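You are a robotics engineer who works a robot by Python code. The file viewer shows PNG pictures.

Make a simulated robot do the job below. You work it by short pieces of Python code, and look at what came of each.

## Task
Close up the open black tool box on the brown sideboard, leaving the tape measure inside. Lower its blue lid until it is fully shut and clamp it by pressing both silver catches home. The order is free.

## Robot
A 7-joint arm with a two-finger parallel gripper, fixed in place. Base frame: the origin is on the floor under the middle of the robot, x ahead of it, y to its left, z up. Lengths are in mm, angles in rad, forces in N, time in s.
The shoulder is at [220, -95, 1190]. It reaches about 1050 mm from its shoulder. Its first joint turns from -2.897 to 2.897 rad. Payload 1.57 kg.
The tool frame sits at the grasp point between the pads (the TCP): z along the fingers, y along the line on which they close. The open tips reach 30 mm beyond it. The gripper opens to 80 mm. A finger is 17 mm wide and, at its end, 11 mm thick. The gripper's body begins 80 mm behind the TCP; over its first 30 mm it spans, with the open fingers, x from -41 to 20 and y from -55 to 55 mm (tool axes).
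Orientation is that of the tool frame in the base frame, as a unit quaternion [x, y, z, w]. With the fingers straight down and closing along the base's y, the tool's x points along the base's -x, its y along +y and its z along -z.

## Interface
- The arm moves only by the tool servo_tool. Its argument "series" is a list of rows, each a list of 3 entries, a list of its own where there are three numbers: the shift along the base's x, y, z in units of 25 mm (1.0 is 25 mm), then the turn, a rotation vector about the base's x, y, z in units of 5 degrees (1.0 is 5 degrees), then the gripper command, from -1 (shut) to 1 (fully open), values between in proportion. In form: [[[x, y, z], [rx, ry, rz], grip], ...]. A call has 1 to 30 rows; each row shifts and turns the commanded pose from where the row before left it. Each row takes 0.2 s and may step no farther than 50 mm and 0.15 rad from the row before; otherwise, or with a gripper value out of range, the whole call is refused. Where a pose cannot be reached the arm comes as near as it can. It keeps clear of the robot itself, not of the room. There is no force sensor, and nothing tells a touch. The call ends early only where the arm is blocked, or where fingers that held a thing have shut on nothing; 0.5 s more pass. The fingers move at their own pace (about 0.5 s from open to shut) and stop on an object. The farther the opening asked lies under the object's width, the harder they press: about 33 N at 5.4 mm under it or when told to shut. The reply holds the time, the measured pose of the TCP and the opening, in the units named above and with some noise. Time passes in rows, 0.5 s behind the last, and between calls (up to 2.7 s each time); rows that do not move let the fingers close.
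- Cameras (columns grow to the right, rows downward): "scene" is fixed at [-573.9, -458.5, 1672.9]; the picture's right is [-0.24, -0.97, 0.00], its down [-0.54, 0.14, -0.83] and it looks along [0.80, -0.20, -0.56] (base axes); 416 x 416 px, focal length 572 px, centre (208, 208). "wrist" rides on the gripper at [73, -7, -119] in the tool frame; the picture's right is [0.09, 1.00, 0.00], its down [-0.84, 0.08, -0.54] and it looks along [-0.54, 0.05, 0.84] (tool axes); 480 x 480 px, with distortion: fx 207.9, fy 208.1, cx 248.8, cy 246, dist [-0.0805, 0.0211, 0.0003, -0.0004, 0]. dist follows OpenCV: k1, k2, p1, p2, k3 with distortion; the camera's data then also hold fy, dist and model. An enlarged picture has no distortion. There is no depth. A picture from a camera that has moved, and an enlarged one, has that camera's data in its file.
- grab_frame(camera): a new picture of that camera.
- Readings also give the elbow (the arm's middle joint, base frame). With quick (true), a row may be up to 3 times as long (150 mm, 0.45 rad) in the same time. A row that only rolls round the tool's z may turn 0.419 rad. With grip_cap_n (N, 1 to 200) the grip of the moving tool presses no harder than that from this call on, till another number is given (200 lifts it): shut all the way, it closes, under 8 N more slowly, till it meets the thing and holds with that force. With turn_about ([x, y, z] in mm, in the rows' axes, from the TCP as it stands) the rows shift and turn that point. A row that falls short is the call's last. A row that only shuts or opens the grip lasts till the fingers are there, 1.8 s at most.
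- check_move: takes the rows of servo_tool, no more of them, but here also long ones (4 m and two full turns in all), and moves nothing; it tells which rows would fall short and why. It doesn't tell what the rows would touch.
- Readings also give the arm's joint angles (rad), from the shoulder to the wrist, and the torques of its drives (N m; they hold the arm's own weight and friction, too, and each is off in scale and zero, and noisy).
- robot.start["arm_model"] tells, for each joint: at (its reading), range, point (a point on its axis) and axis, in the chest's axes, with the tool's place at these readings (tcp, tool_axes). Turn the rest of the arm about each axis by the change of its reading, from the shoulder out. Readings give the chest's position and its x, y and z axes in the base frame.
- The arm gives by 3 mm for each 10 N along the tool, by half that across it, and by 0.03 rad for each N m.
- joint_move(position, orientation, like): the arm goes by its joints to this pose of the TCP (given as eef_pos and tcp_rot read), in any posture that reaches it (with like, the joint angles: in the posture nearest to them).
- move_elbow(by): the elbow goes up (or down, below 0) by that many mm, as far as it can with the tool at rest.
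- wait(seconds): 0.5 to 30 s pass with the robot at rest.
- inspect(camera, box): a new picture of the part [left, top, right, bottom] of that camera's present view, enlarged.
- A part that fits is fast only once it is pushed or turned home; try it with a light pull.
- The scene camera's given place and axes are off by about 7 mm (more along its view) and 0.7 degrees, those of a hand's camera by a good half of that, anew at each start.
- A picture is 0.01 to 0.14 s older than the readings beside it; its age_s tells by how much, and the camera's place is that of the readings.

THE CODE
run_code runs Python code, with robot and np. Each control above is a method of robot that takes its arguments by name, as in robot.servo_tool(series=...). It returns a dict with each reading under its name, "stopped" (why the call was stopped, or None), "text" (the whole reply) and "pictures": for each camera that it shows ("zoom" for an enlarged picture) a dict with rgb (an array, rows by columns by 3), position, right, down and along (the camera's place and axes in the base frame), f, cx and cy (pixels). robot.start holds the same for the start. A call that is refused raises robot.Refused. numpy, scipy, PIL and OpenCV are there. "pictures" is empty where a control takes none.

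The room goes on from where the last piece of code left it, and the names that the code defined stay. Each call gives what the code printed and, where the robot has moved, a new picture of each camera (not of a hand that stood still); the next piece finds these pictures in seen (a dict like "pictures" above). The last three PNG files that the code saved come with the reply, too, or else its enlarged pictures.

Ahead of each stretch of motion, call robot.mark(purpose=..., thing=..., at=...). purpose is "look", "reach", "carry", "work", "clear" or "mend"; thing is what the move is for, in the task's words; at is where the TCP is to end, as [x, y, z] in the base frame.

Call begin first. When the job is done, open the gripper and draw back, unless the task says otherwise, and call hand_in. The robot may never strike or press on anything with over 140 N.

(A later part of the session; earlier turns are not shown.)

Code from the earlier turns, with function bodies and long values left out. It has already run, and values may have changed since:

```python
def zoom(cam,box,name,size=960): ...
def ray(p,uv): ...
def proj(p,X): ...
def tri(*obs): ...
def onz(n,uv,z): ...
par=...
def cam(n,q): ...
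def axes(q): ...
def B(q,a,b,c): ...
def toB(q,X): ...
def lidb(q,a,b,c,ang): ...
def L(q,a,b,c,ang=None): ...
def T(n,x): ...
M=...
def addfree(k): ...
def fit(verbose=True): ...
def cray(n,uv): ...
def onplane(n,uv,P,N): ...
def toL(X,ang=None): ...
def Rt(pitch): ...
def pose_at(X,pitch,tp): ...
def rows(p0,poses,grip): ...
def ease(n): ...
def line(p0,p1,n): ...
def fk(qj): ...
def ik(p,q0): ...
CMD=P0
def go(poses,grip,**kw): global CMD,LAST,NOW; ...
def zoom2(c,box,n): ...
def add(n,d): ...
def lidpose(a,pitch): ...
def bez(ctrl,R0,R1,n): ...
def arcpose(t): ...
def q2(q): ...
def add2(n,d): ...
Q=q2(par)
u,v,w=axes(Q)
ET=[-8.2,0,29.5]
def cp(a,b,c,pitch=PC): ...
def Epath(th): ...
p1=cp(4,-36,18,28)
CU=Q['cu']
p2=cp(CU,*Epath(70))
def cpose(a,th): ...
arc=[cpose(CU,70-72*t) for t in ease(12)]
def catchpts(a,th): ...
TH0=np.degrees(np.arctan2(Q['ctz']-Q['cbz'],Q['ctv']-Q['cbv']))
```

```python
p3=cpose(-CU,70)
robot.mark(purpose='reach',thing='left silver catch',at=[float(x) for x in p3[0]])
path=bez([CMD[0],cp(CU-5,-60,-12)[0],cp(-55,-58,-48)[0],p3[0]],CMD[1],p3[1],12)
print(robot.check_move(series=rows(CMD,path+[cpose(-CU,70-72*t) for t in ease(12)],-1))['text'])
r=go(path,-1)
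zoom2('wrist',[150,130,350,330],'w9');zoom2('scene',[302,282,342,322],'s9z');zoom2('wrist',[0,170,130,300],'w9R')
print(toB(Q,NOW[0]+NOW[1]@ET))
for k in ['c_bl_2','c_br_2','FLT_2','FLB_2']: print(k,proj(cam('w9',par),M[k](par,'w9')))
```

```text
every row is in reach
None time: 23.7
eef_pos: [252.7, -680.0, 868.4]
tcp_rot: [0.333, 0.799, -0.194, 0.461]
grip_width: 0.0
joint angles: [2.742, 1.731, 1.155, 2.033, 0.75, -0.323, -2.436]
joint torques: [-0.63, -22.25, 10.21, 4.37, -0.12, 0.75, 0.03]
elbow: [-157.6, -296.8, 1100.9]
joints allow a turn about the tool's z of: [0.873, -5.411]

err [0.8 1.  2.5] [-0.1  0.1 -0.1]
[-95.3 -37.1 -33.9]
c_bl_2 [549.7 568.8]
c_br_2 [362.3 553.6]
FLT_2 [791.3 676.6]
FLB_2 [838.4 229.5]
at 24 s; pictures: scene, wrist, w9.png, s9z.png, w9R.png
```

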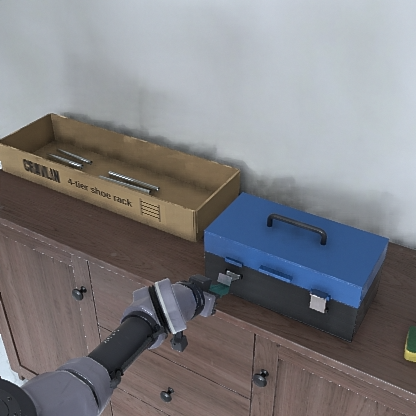

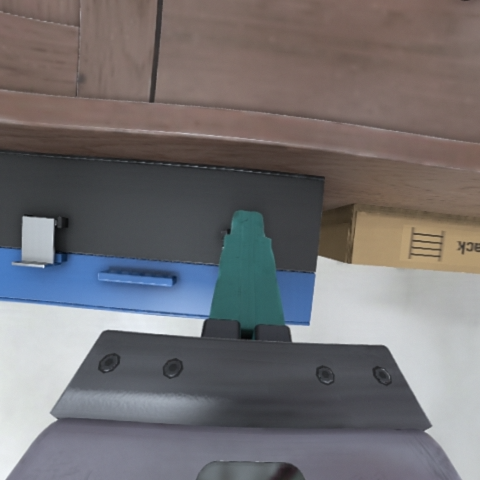

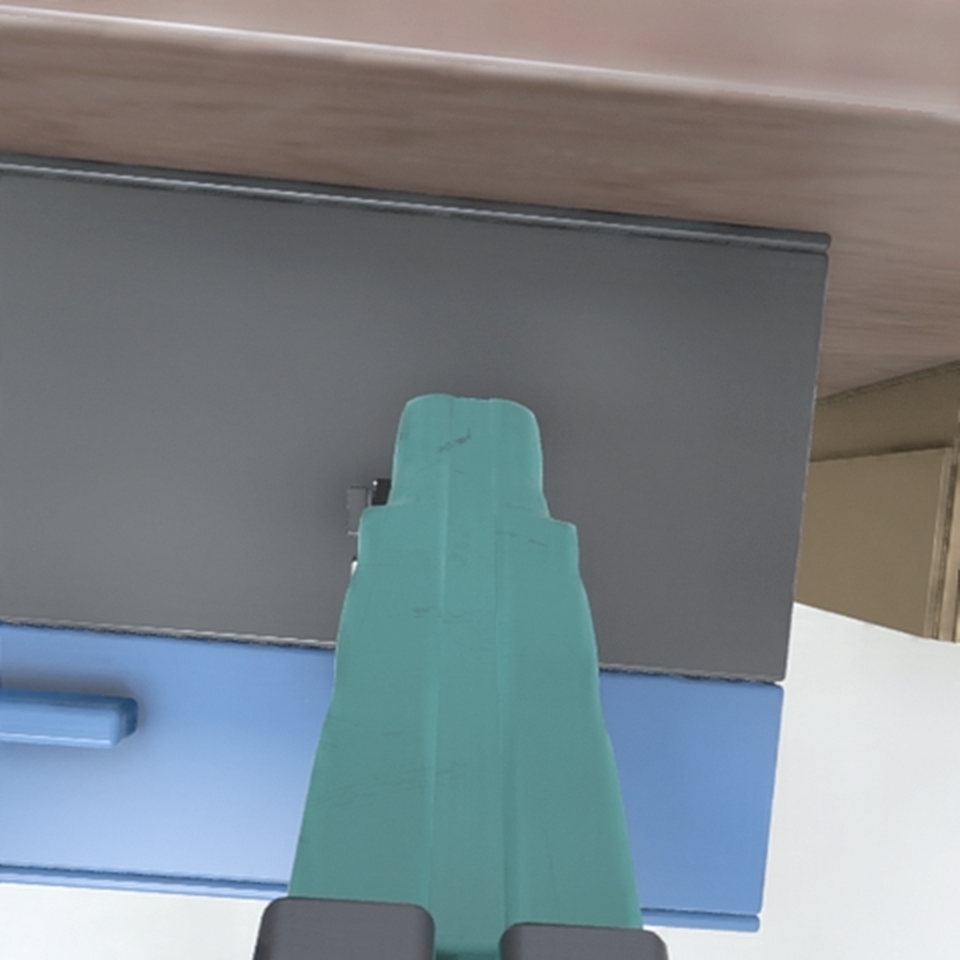

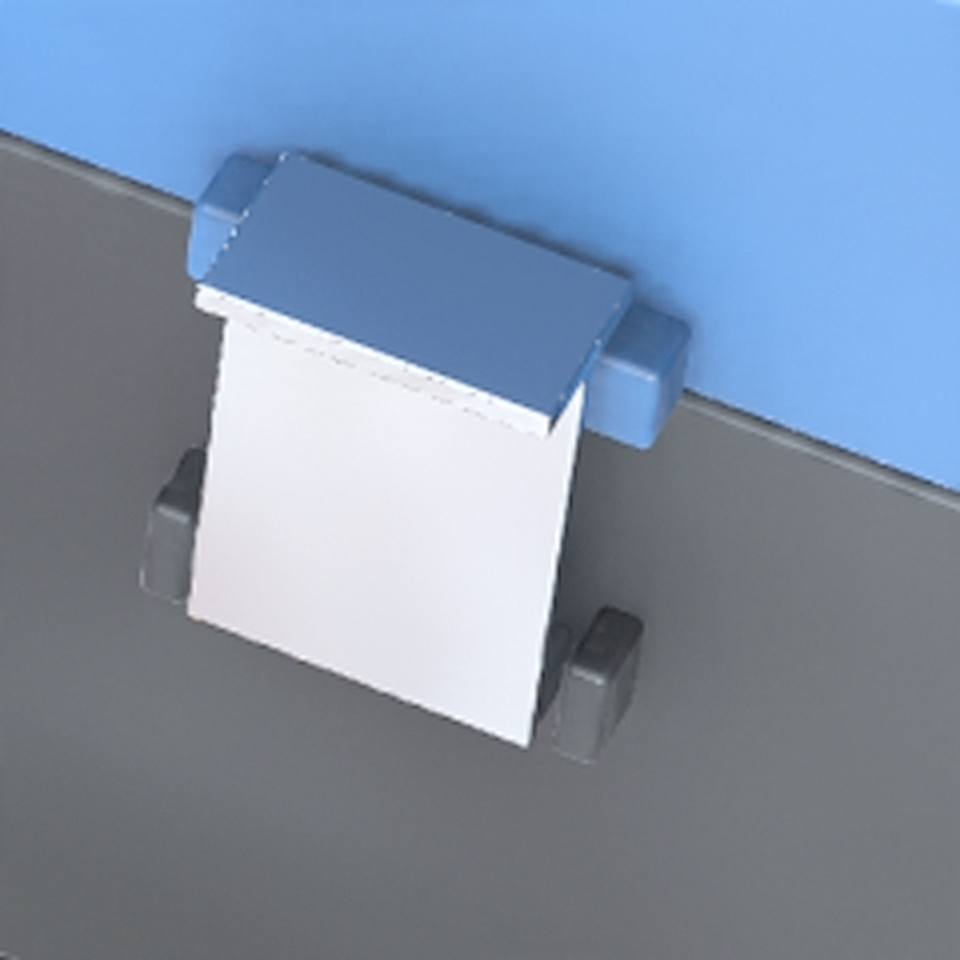

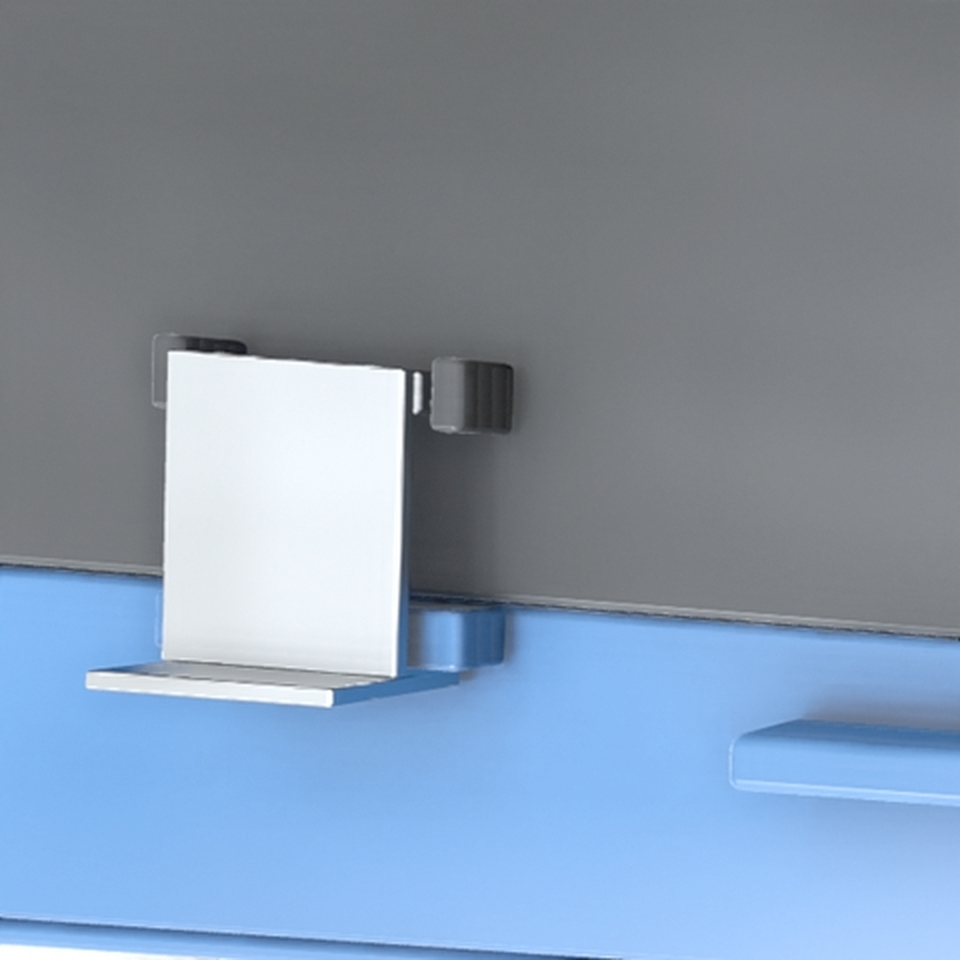

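```python
for nm,uv in [('lever bot',(404,370)),('lever top',(395,676)),('hook',(459,684)),('lip',(333,706))]:
    print(nm,toB(Q,onplane('w9R',uv,B(Q,Q['cu']-Q['cw'],0,0),u)))
arc=[cpose(-CU,70-72*t) for t in ease(12)]
robot.mark(purpose='work',thing='left silver catch',at=[float(x) for x in arc[-1][0]])
r=go(arc,-1)
zoom2('wrist',[150,130,350,330],'w10');zoom2('scene',[214,248,254,288],'s10z')
print(toB(Q,NOW[0]+NOW[1]@ET))
for th in [0,1.3,3,6]: print(th,proj(cam('s10z',par),catchpts(-CU,th)).ravel())
```

```text
lever bot [ 79.9 -14.5 -30.7]
lever top [ 79.9 -14.8   9.8]
hook [79.9 -5.4 12.4]
lip [ 79.9 -22.9  12.4]
None time: 26.4
eef_pos: [269.5, -696.9, 906.1]
tcp_rot: [0.334, 0.799, -0.194, 0.461]
grip_width: 0.0
joint angles: [2.683, 1.663, 1.204, 2.039, 0.785, -0.351, -2.358]
joint torques: [-1.4, -23.41, 11.37, 3.59, -0.29, 1.18, 0.05]
elbow: [-152.0, -320.5, 1135.2]
joints allow a turn about the tool's z of: [1.396, -5.585]

err [-0.7  2.6  1.6] [-0.1  0.1 -0.1]
[-95.2 -13.3   3.8]
0 [349.9 193.  654.2 306.8 245.8 310.5 552.3 426.8]
1.3 [344.8 198.1 649.1 312.1 240.4 319.4 547.  435.9]
3 [337.9 205.2 642.5 319.3 233.5 331.4 540.1 448.1]
6 [325.8 218.5 630.6 332.9 221.4 353.  528.2 470. ]
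at 26 s; pictures: scene, wrist, w10.png, s10z.png
```

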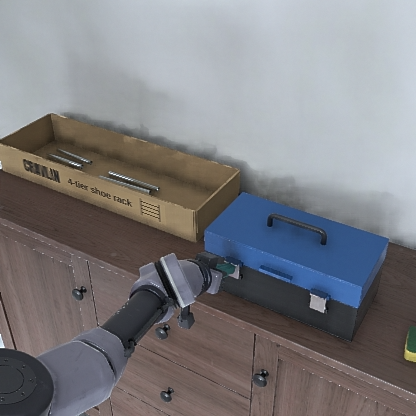

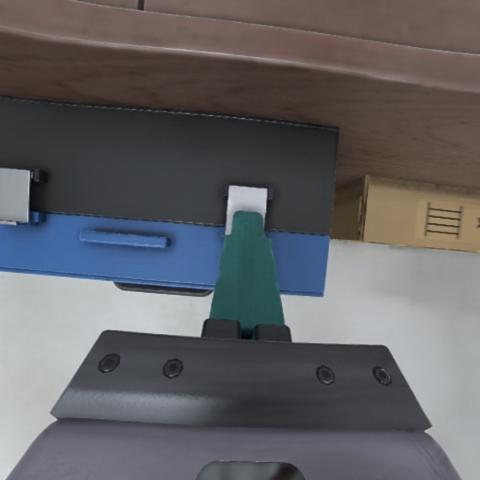

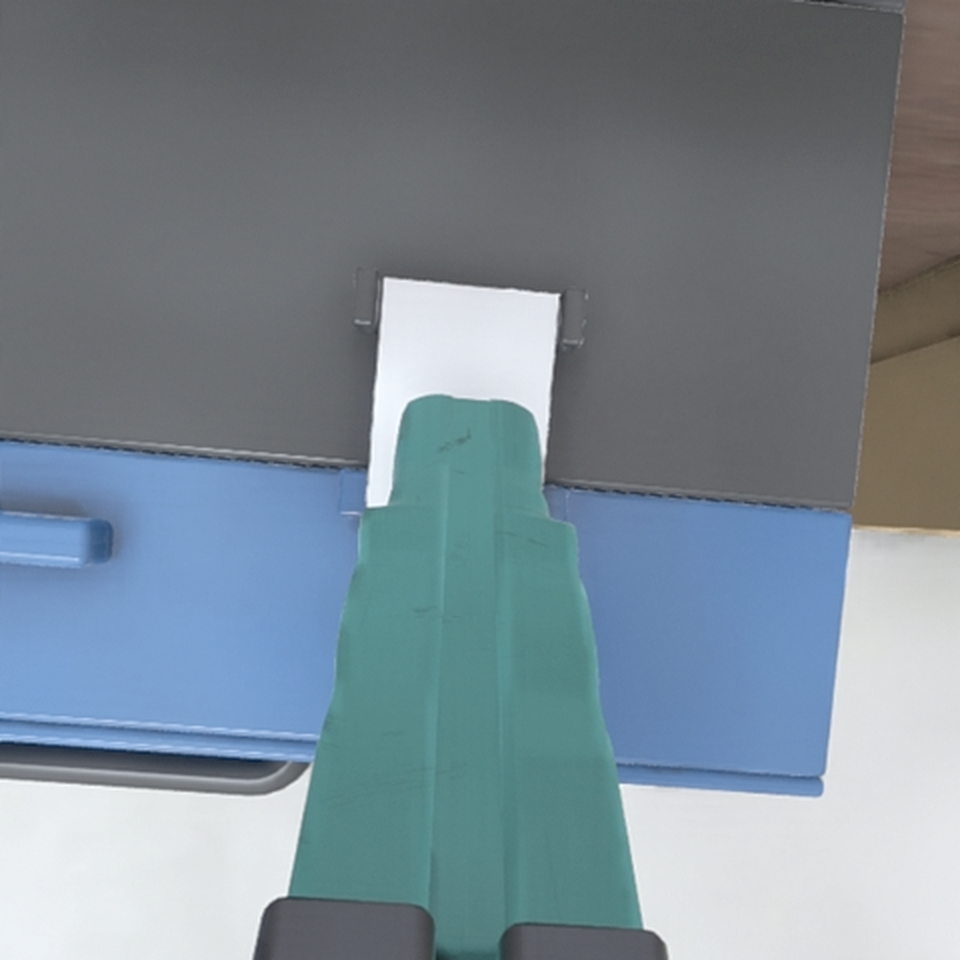

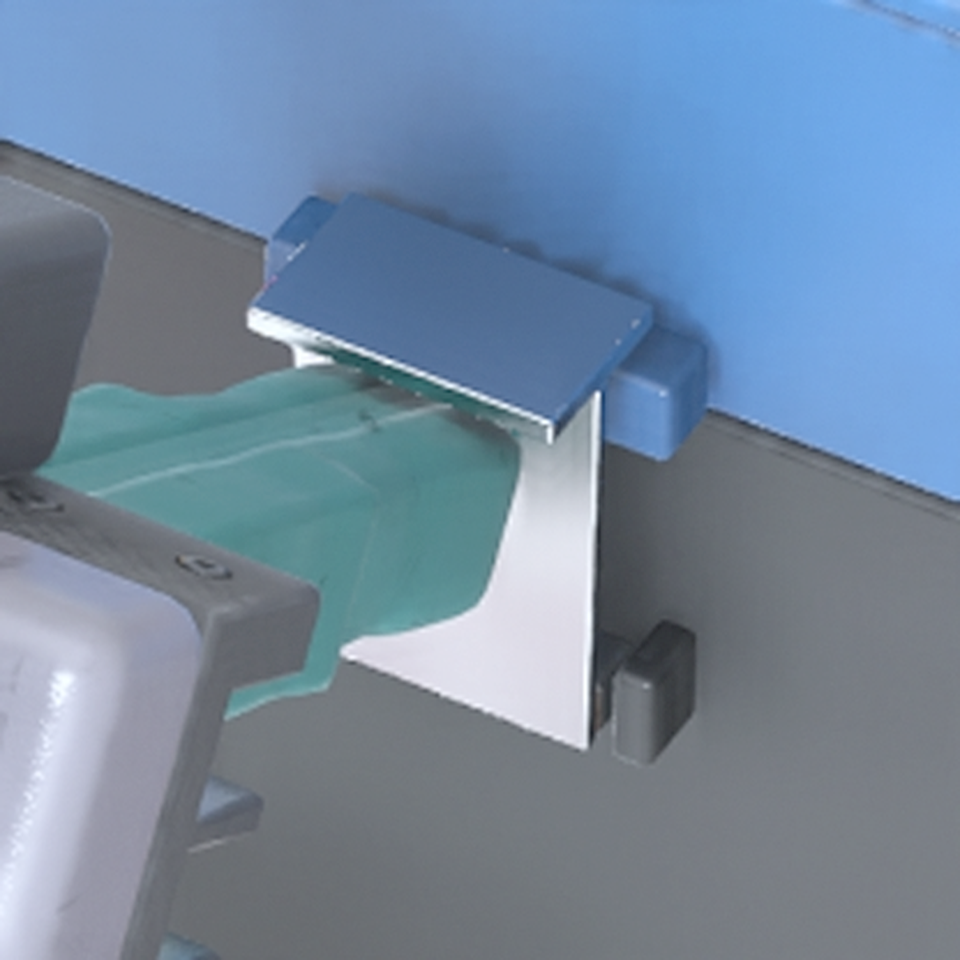

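```python
p4=cp(-70,-105,75,38)
path=bez([CMD[0],cp(-CU,-70,0)[0],p4[0]],CMD[1],p4[1],9)
gr=[-1,-1,-1]+[1]*6
c=robot.check_move(series=rows(CMD,path,gr))['text'];print(c)
if c.startswith('every'):
    robot.mark(purpose='clear',thing='tool box',at=[float(x) for x in p4[0]])
    r=go(path,gr)
    zoom2('scene',[190,150,416,376],'s11');zoom2('scene',[214,248,254,288],'s11z');zoom2('wrist',[60,100,360,400],'w11')
```

```text
every row is in reach
None time: 28.5
eef_pos: [186.8, -650.0, 982.2]
tcp_rot: [0.347, 0.829, -0.168, 0.406]
grip_width: 79.7
joint angles: [2.766, 1.175, 1.084, 2.162, 0.96, -0.079, -2.356]
joint torques: [-0.85, -22.06, 8.35, -1.87, -0.13, 0.87, -0.04]
elbow: [-147.1, -277.3, 1337.8]
joints allow a turn about the tool's z of: [5.76, -3.491]

err [-1.   0.7  0.8] [ 0.1 -0.2 -0. ]
at 28 s; pictures: scene, wrist, s11.png, s11z.png, w11.png
```

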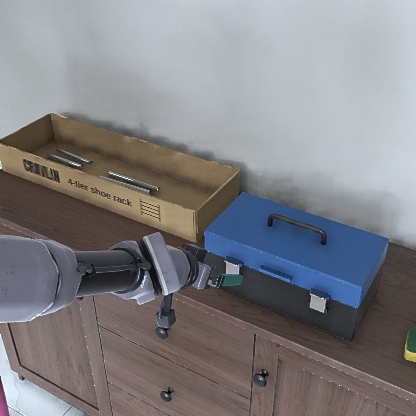

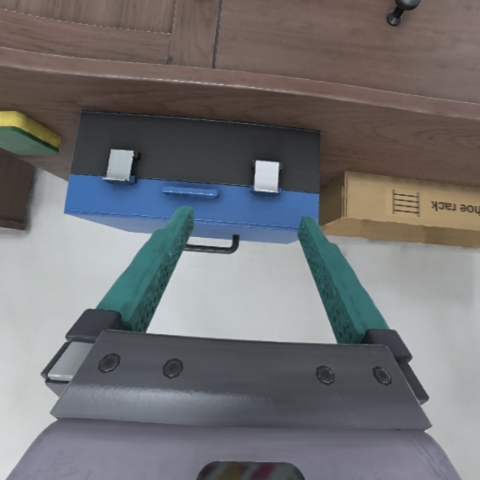

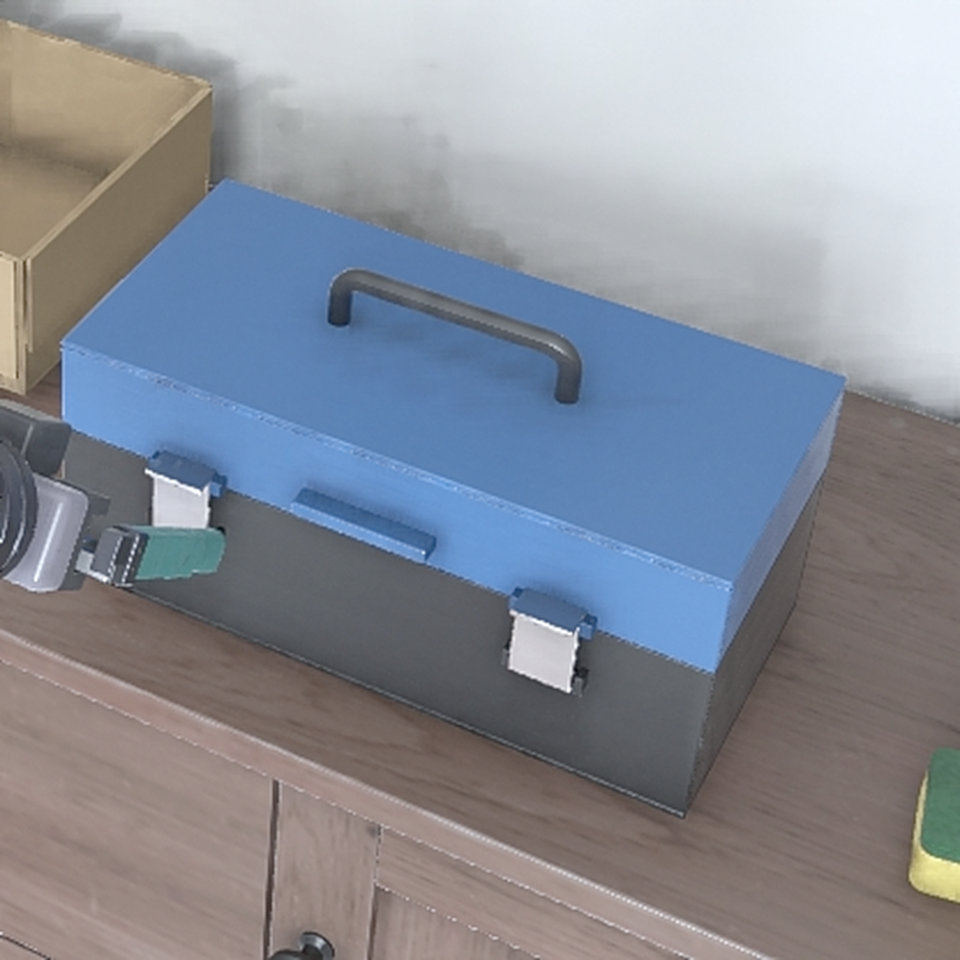

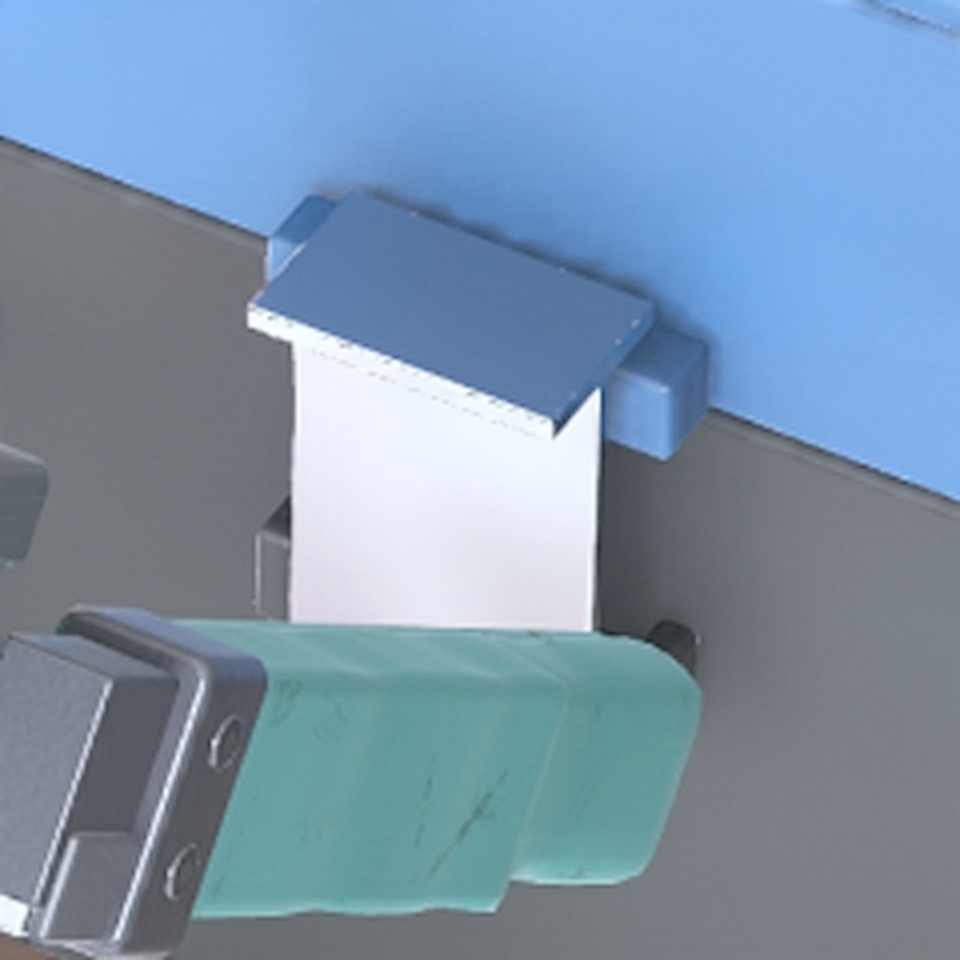

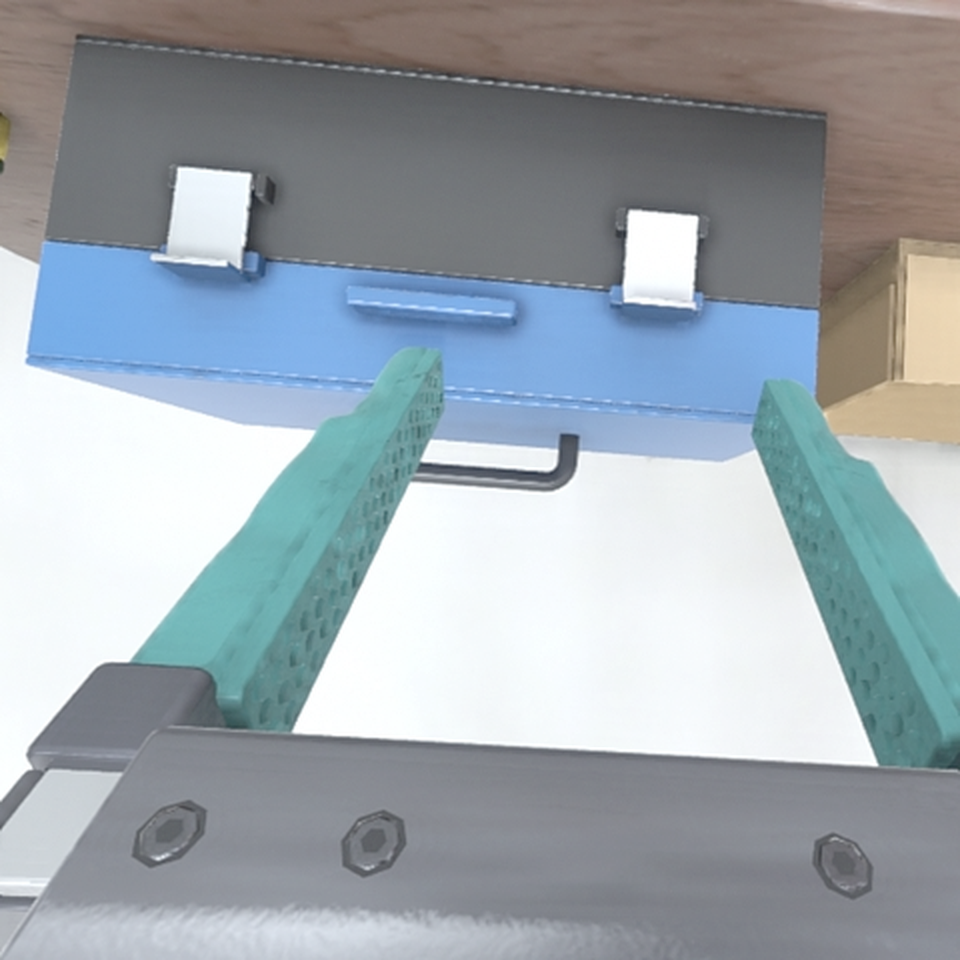

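Request:
hand_in()

```text
Handed in.
```

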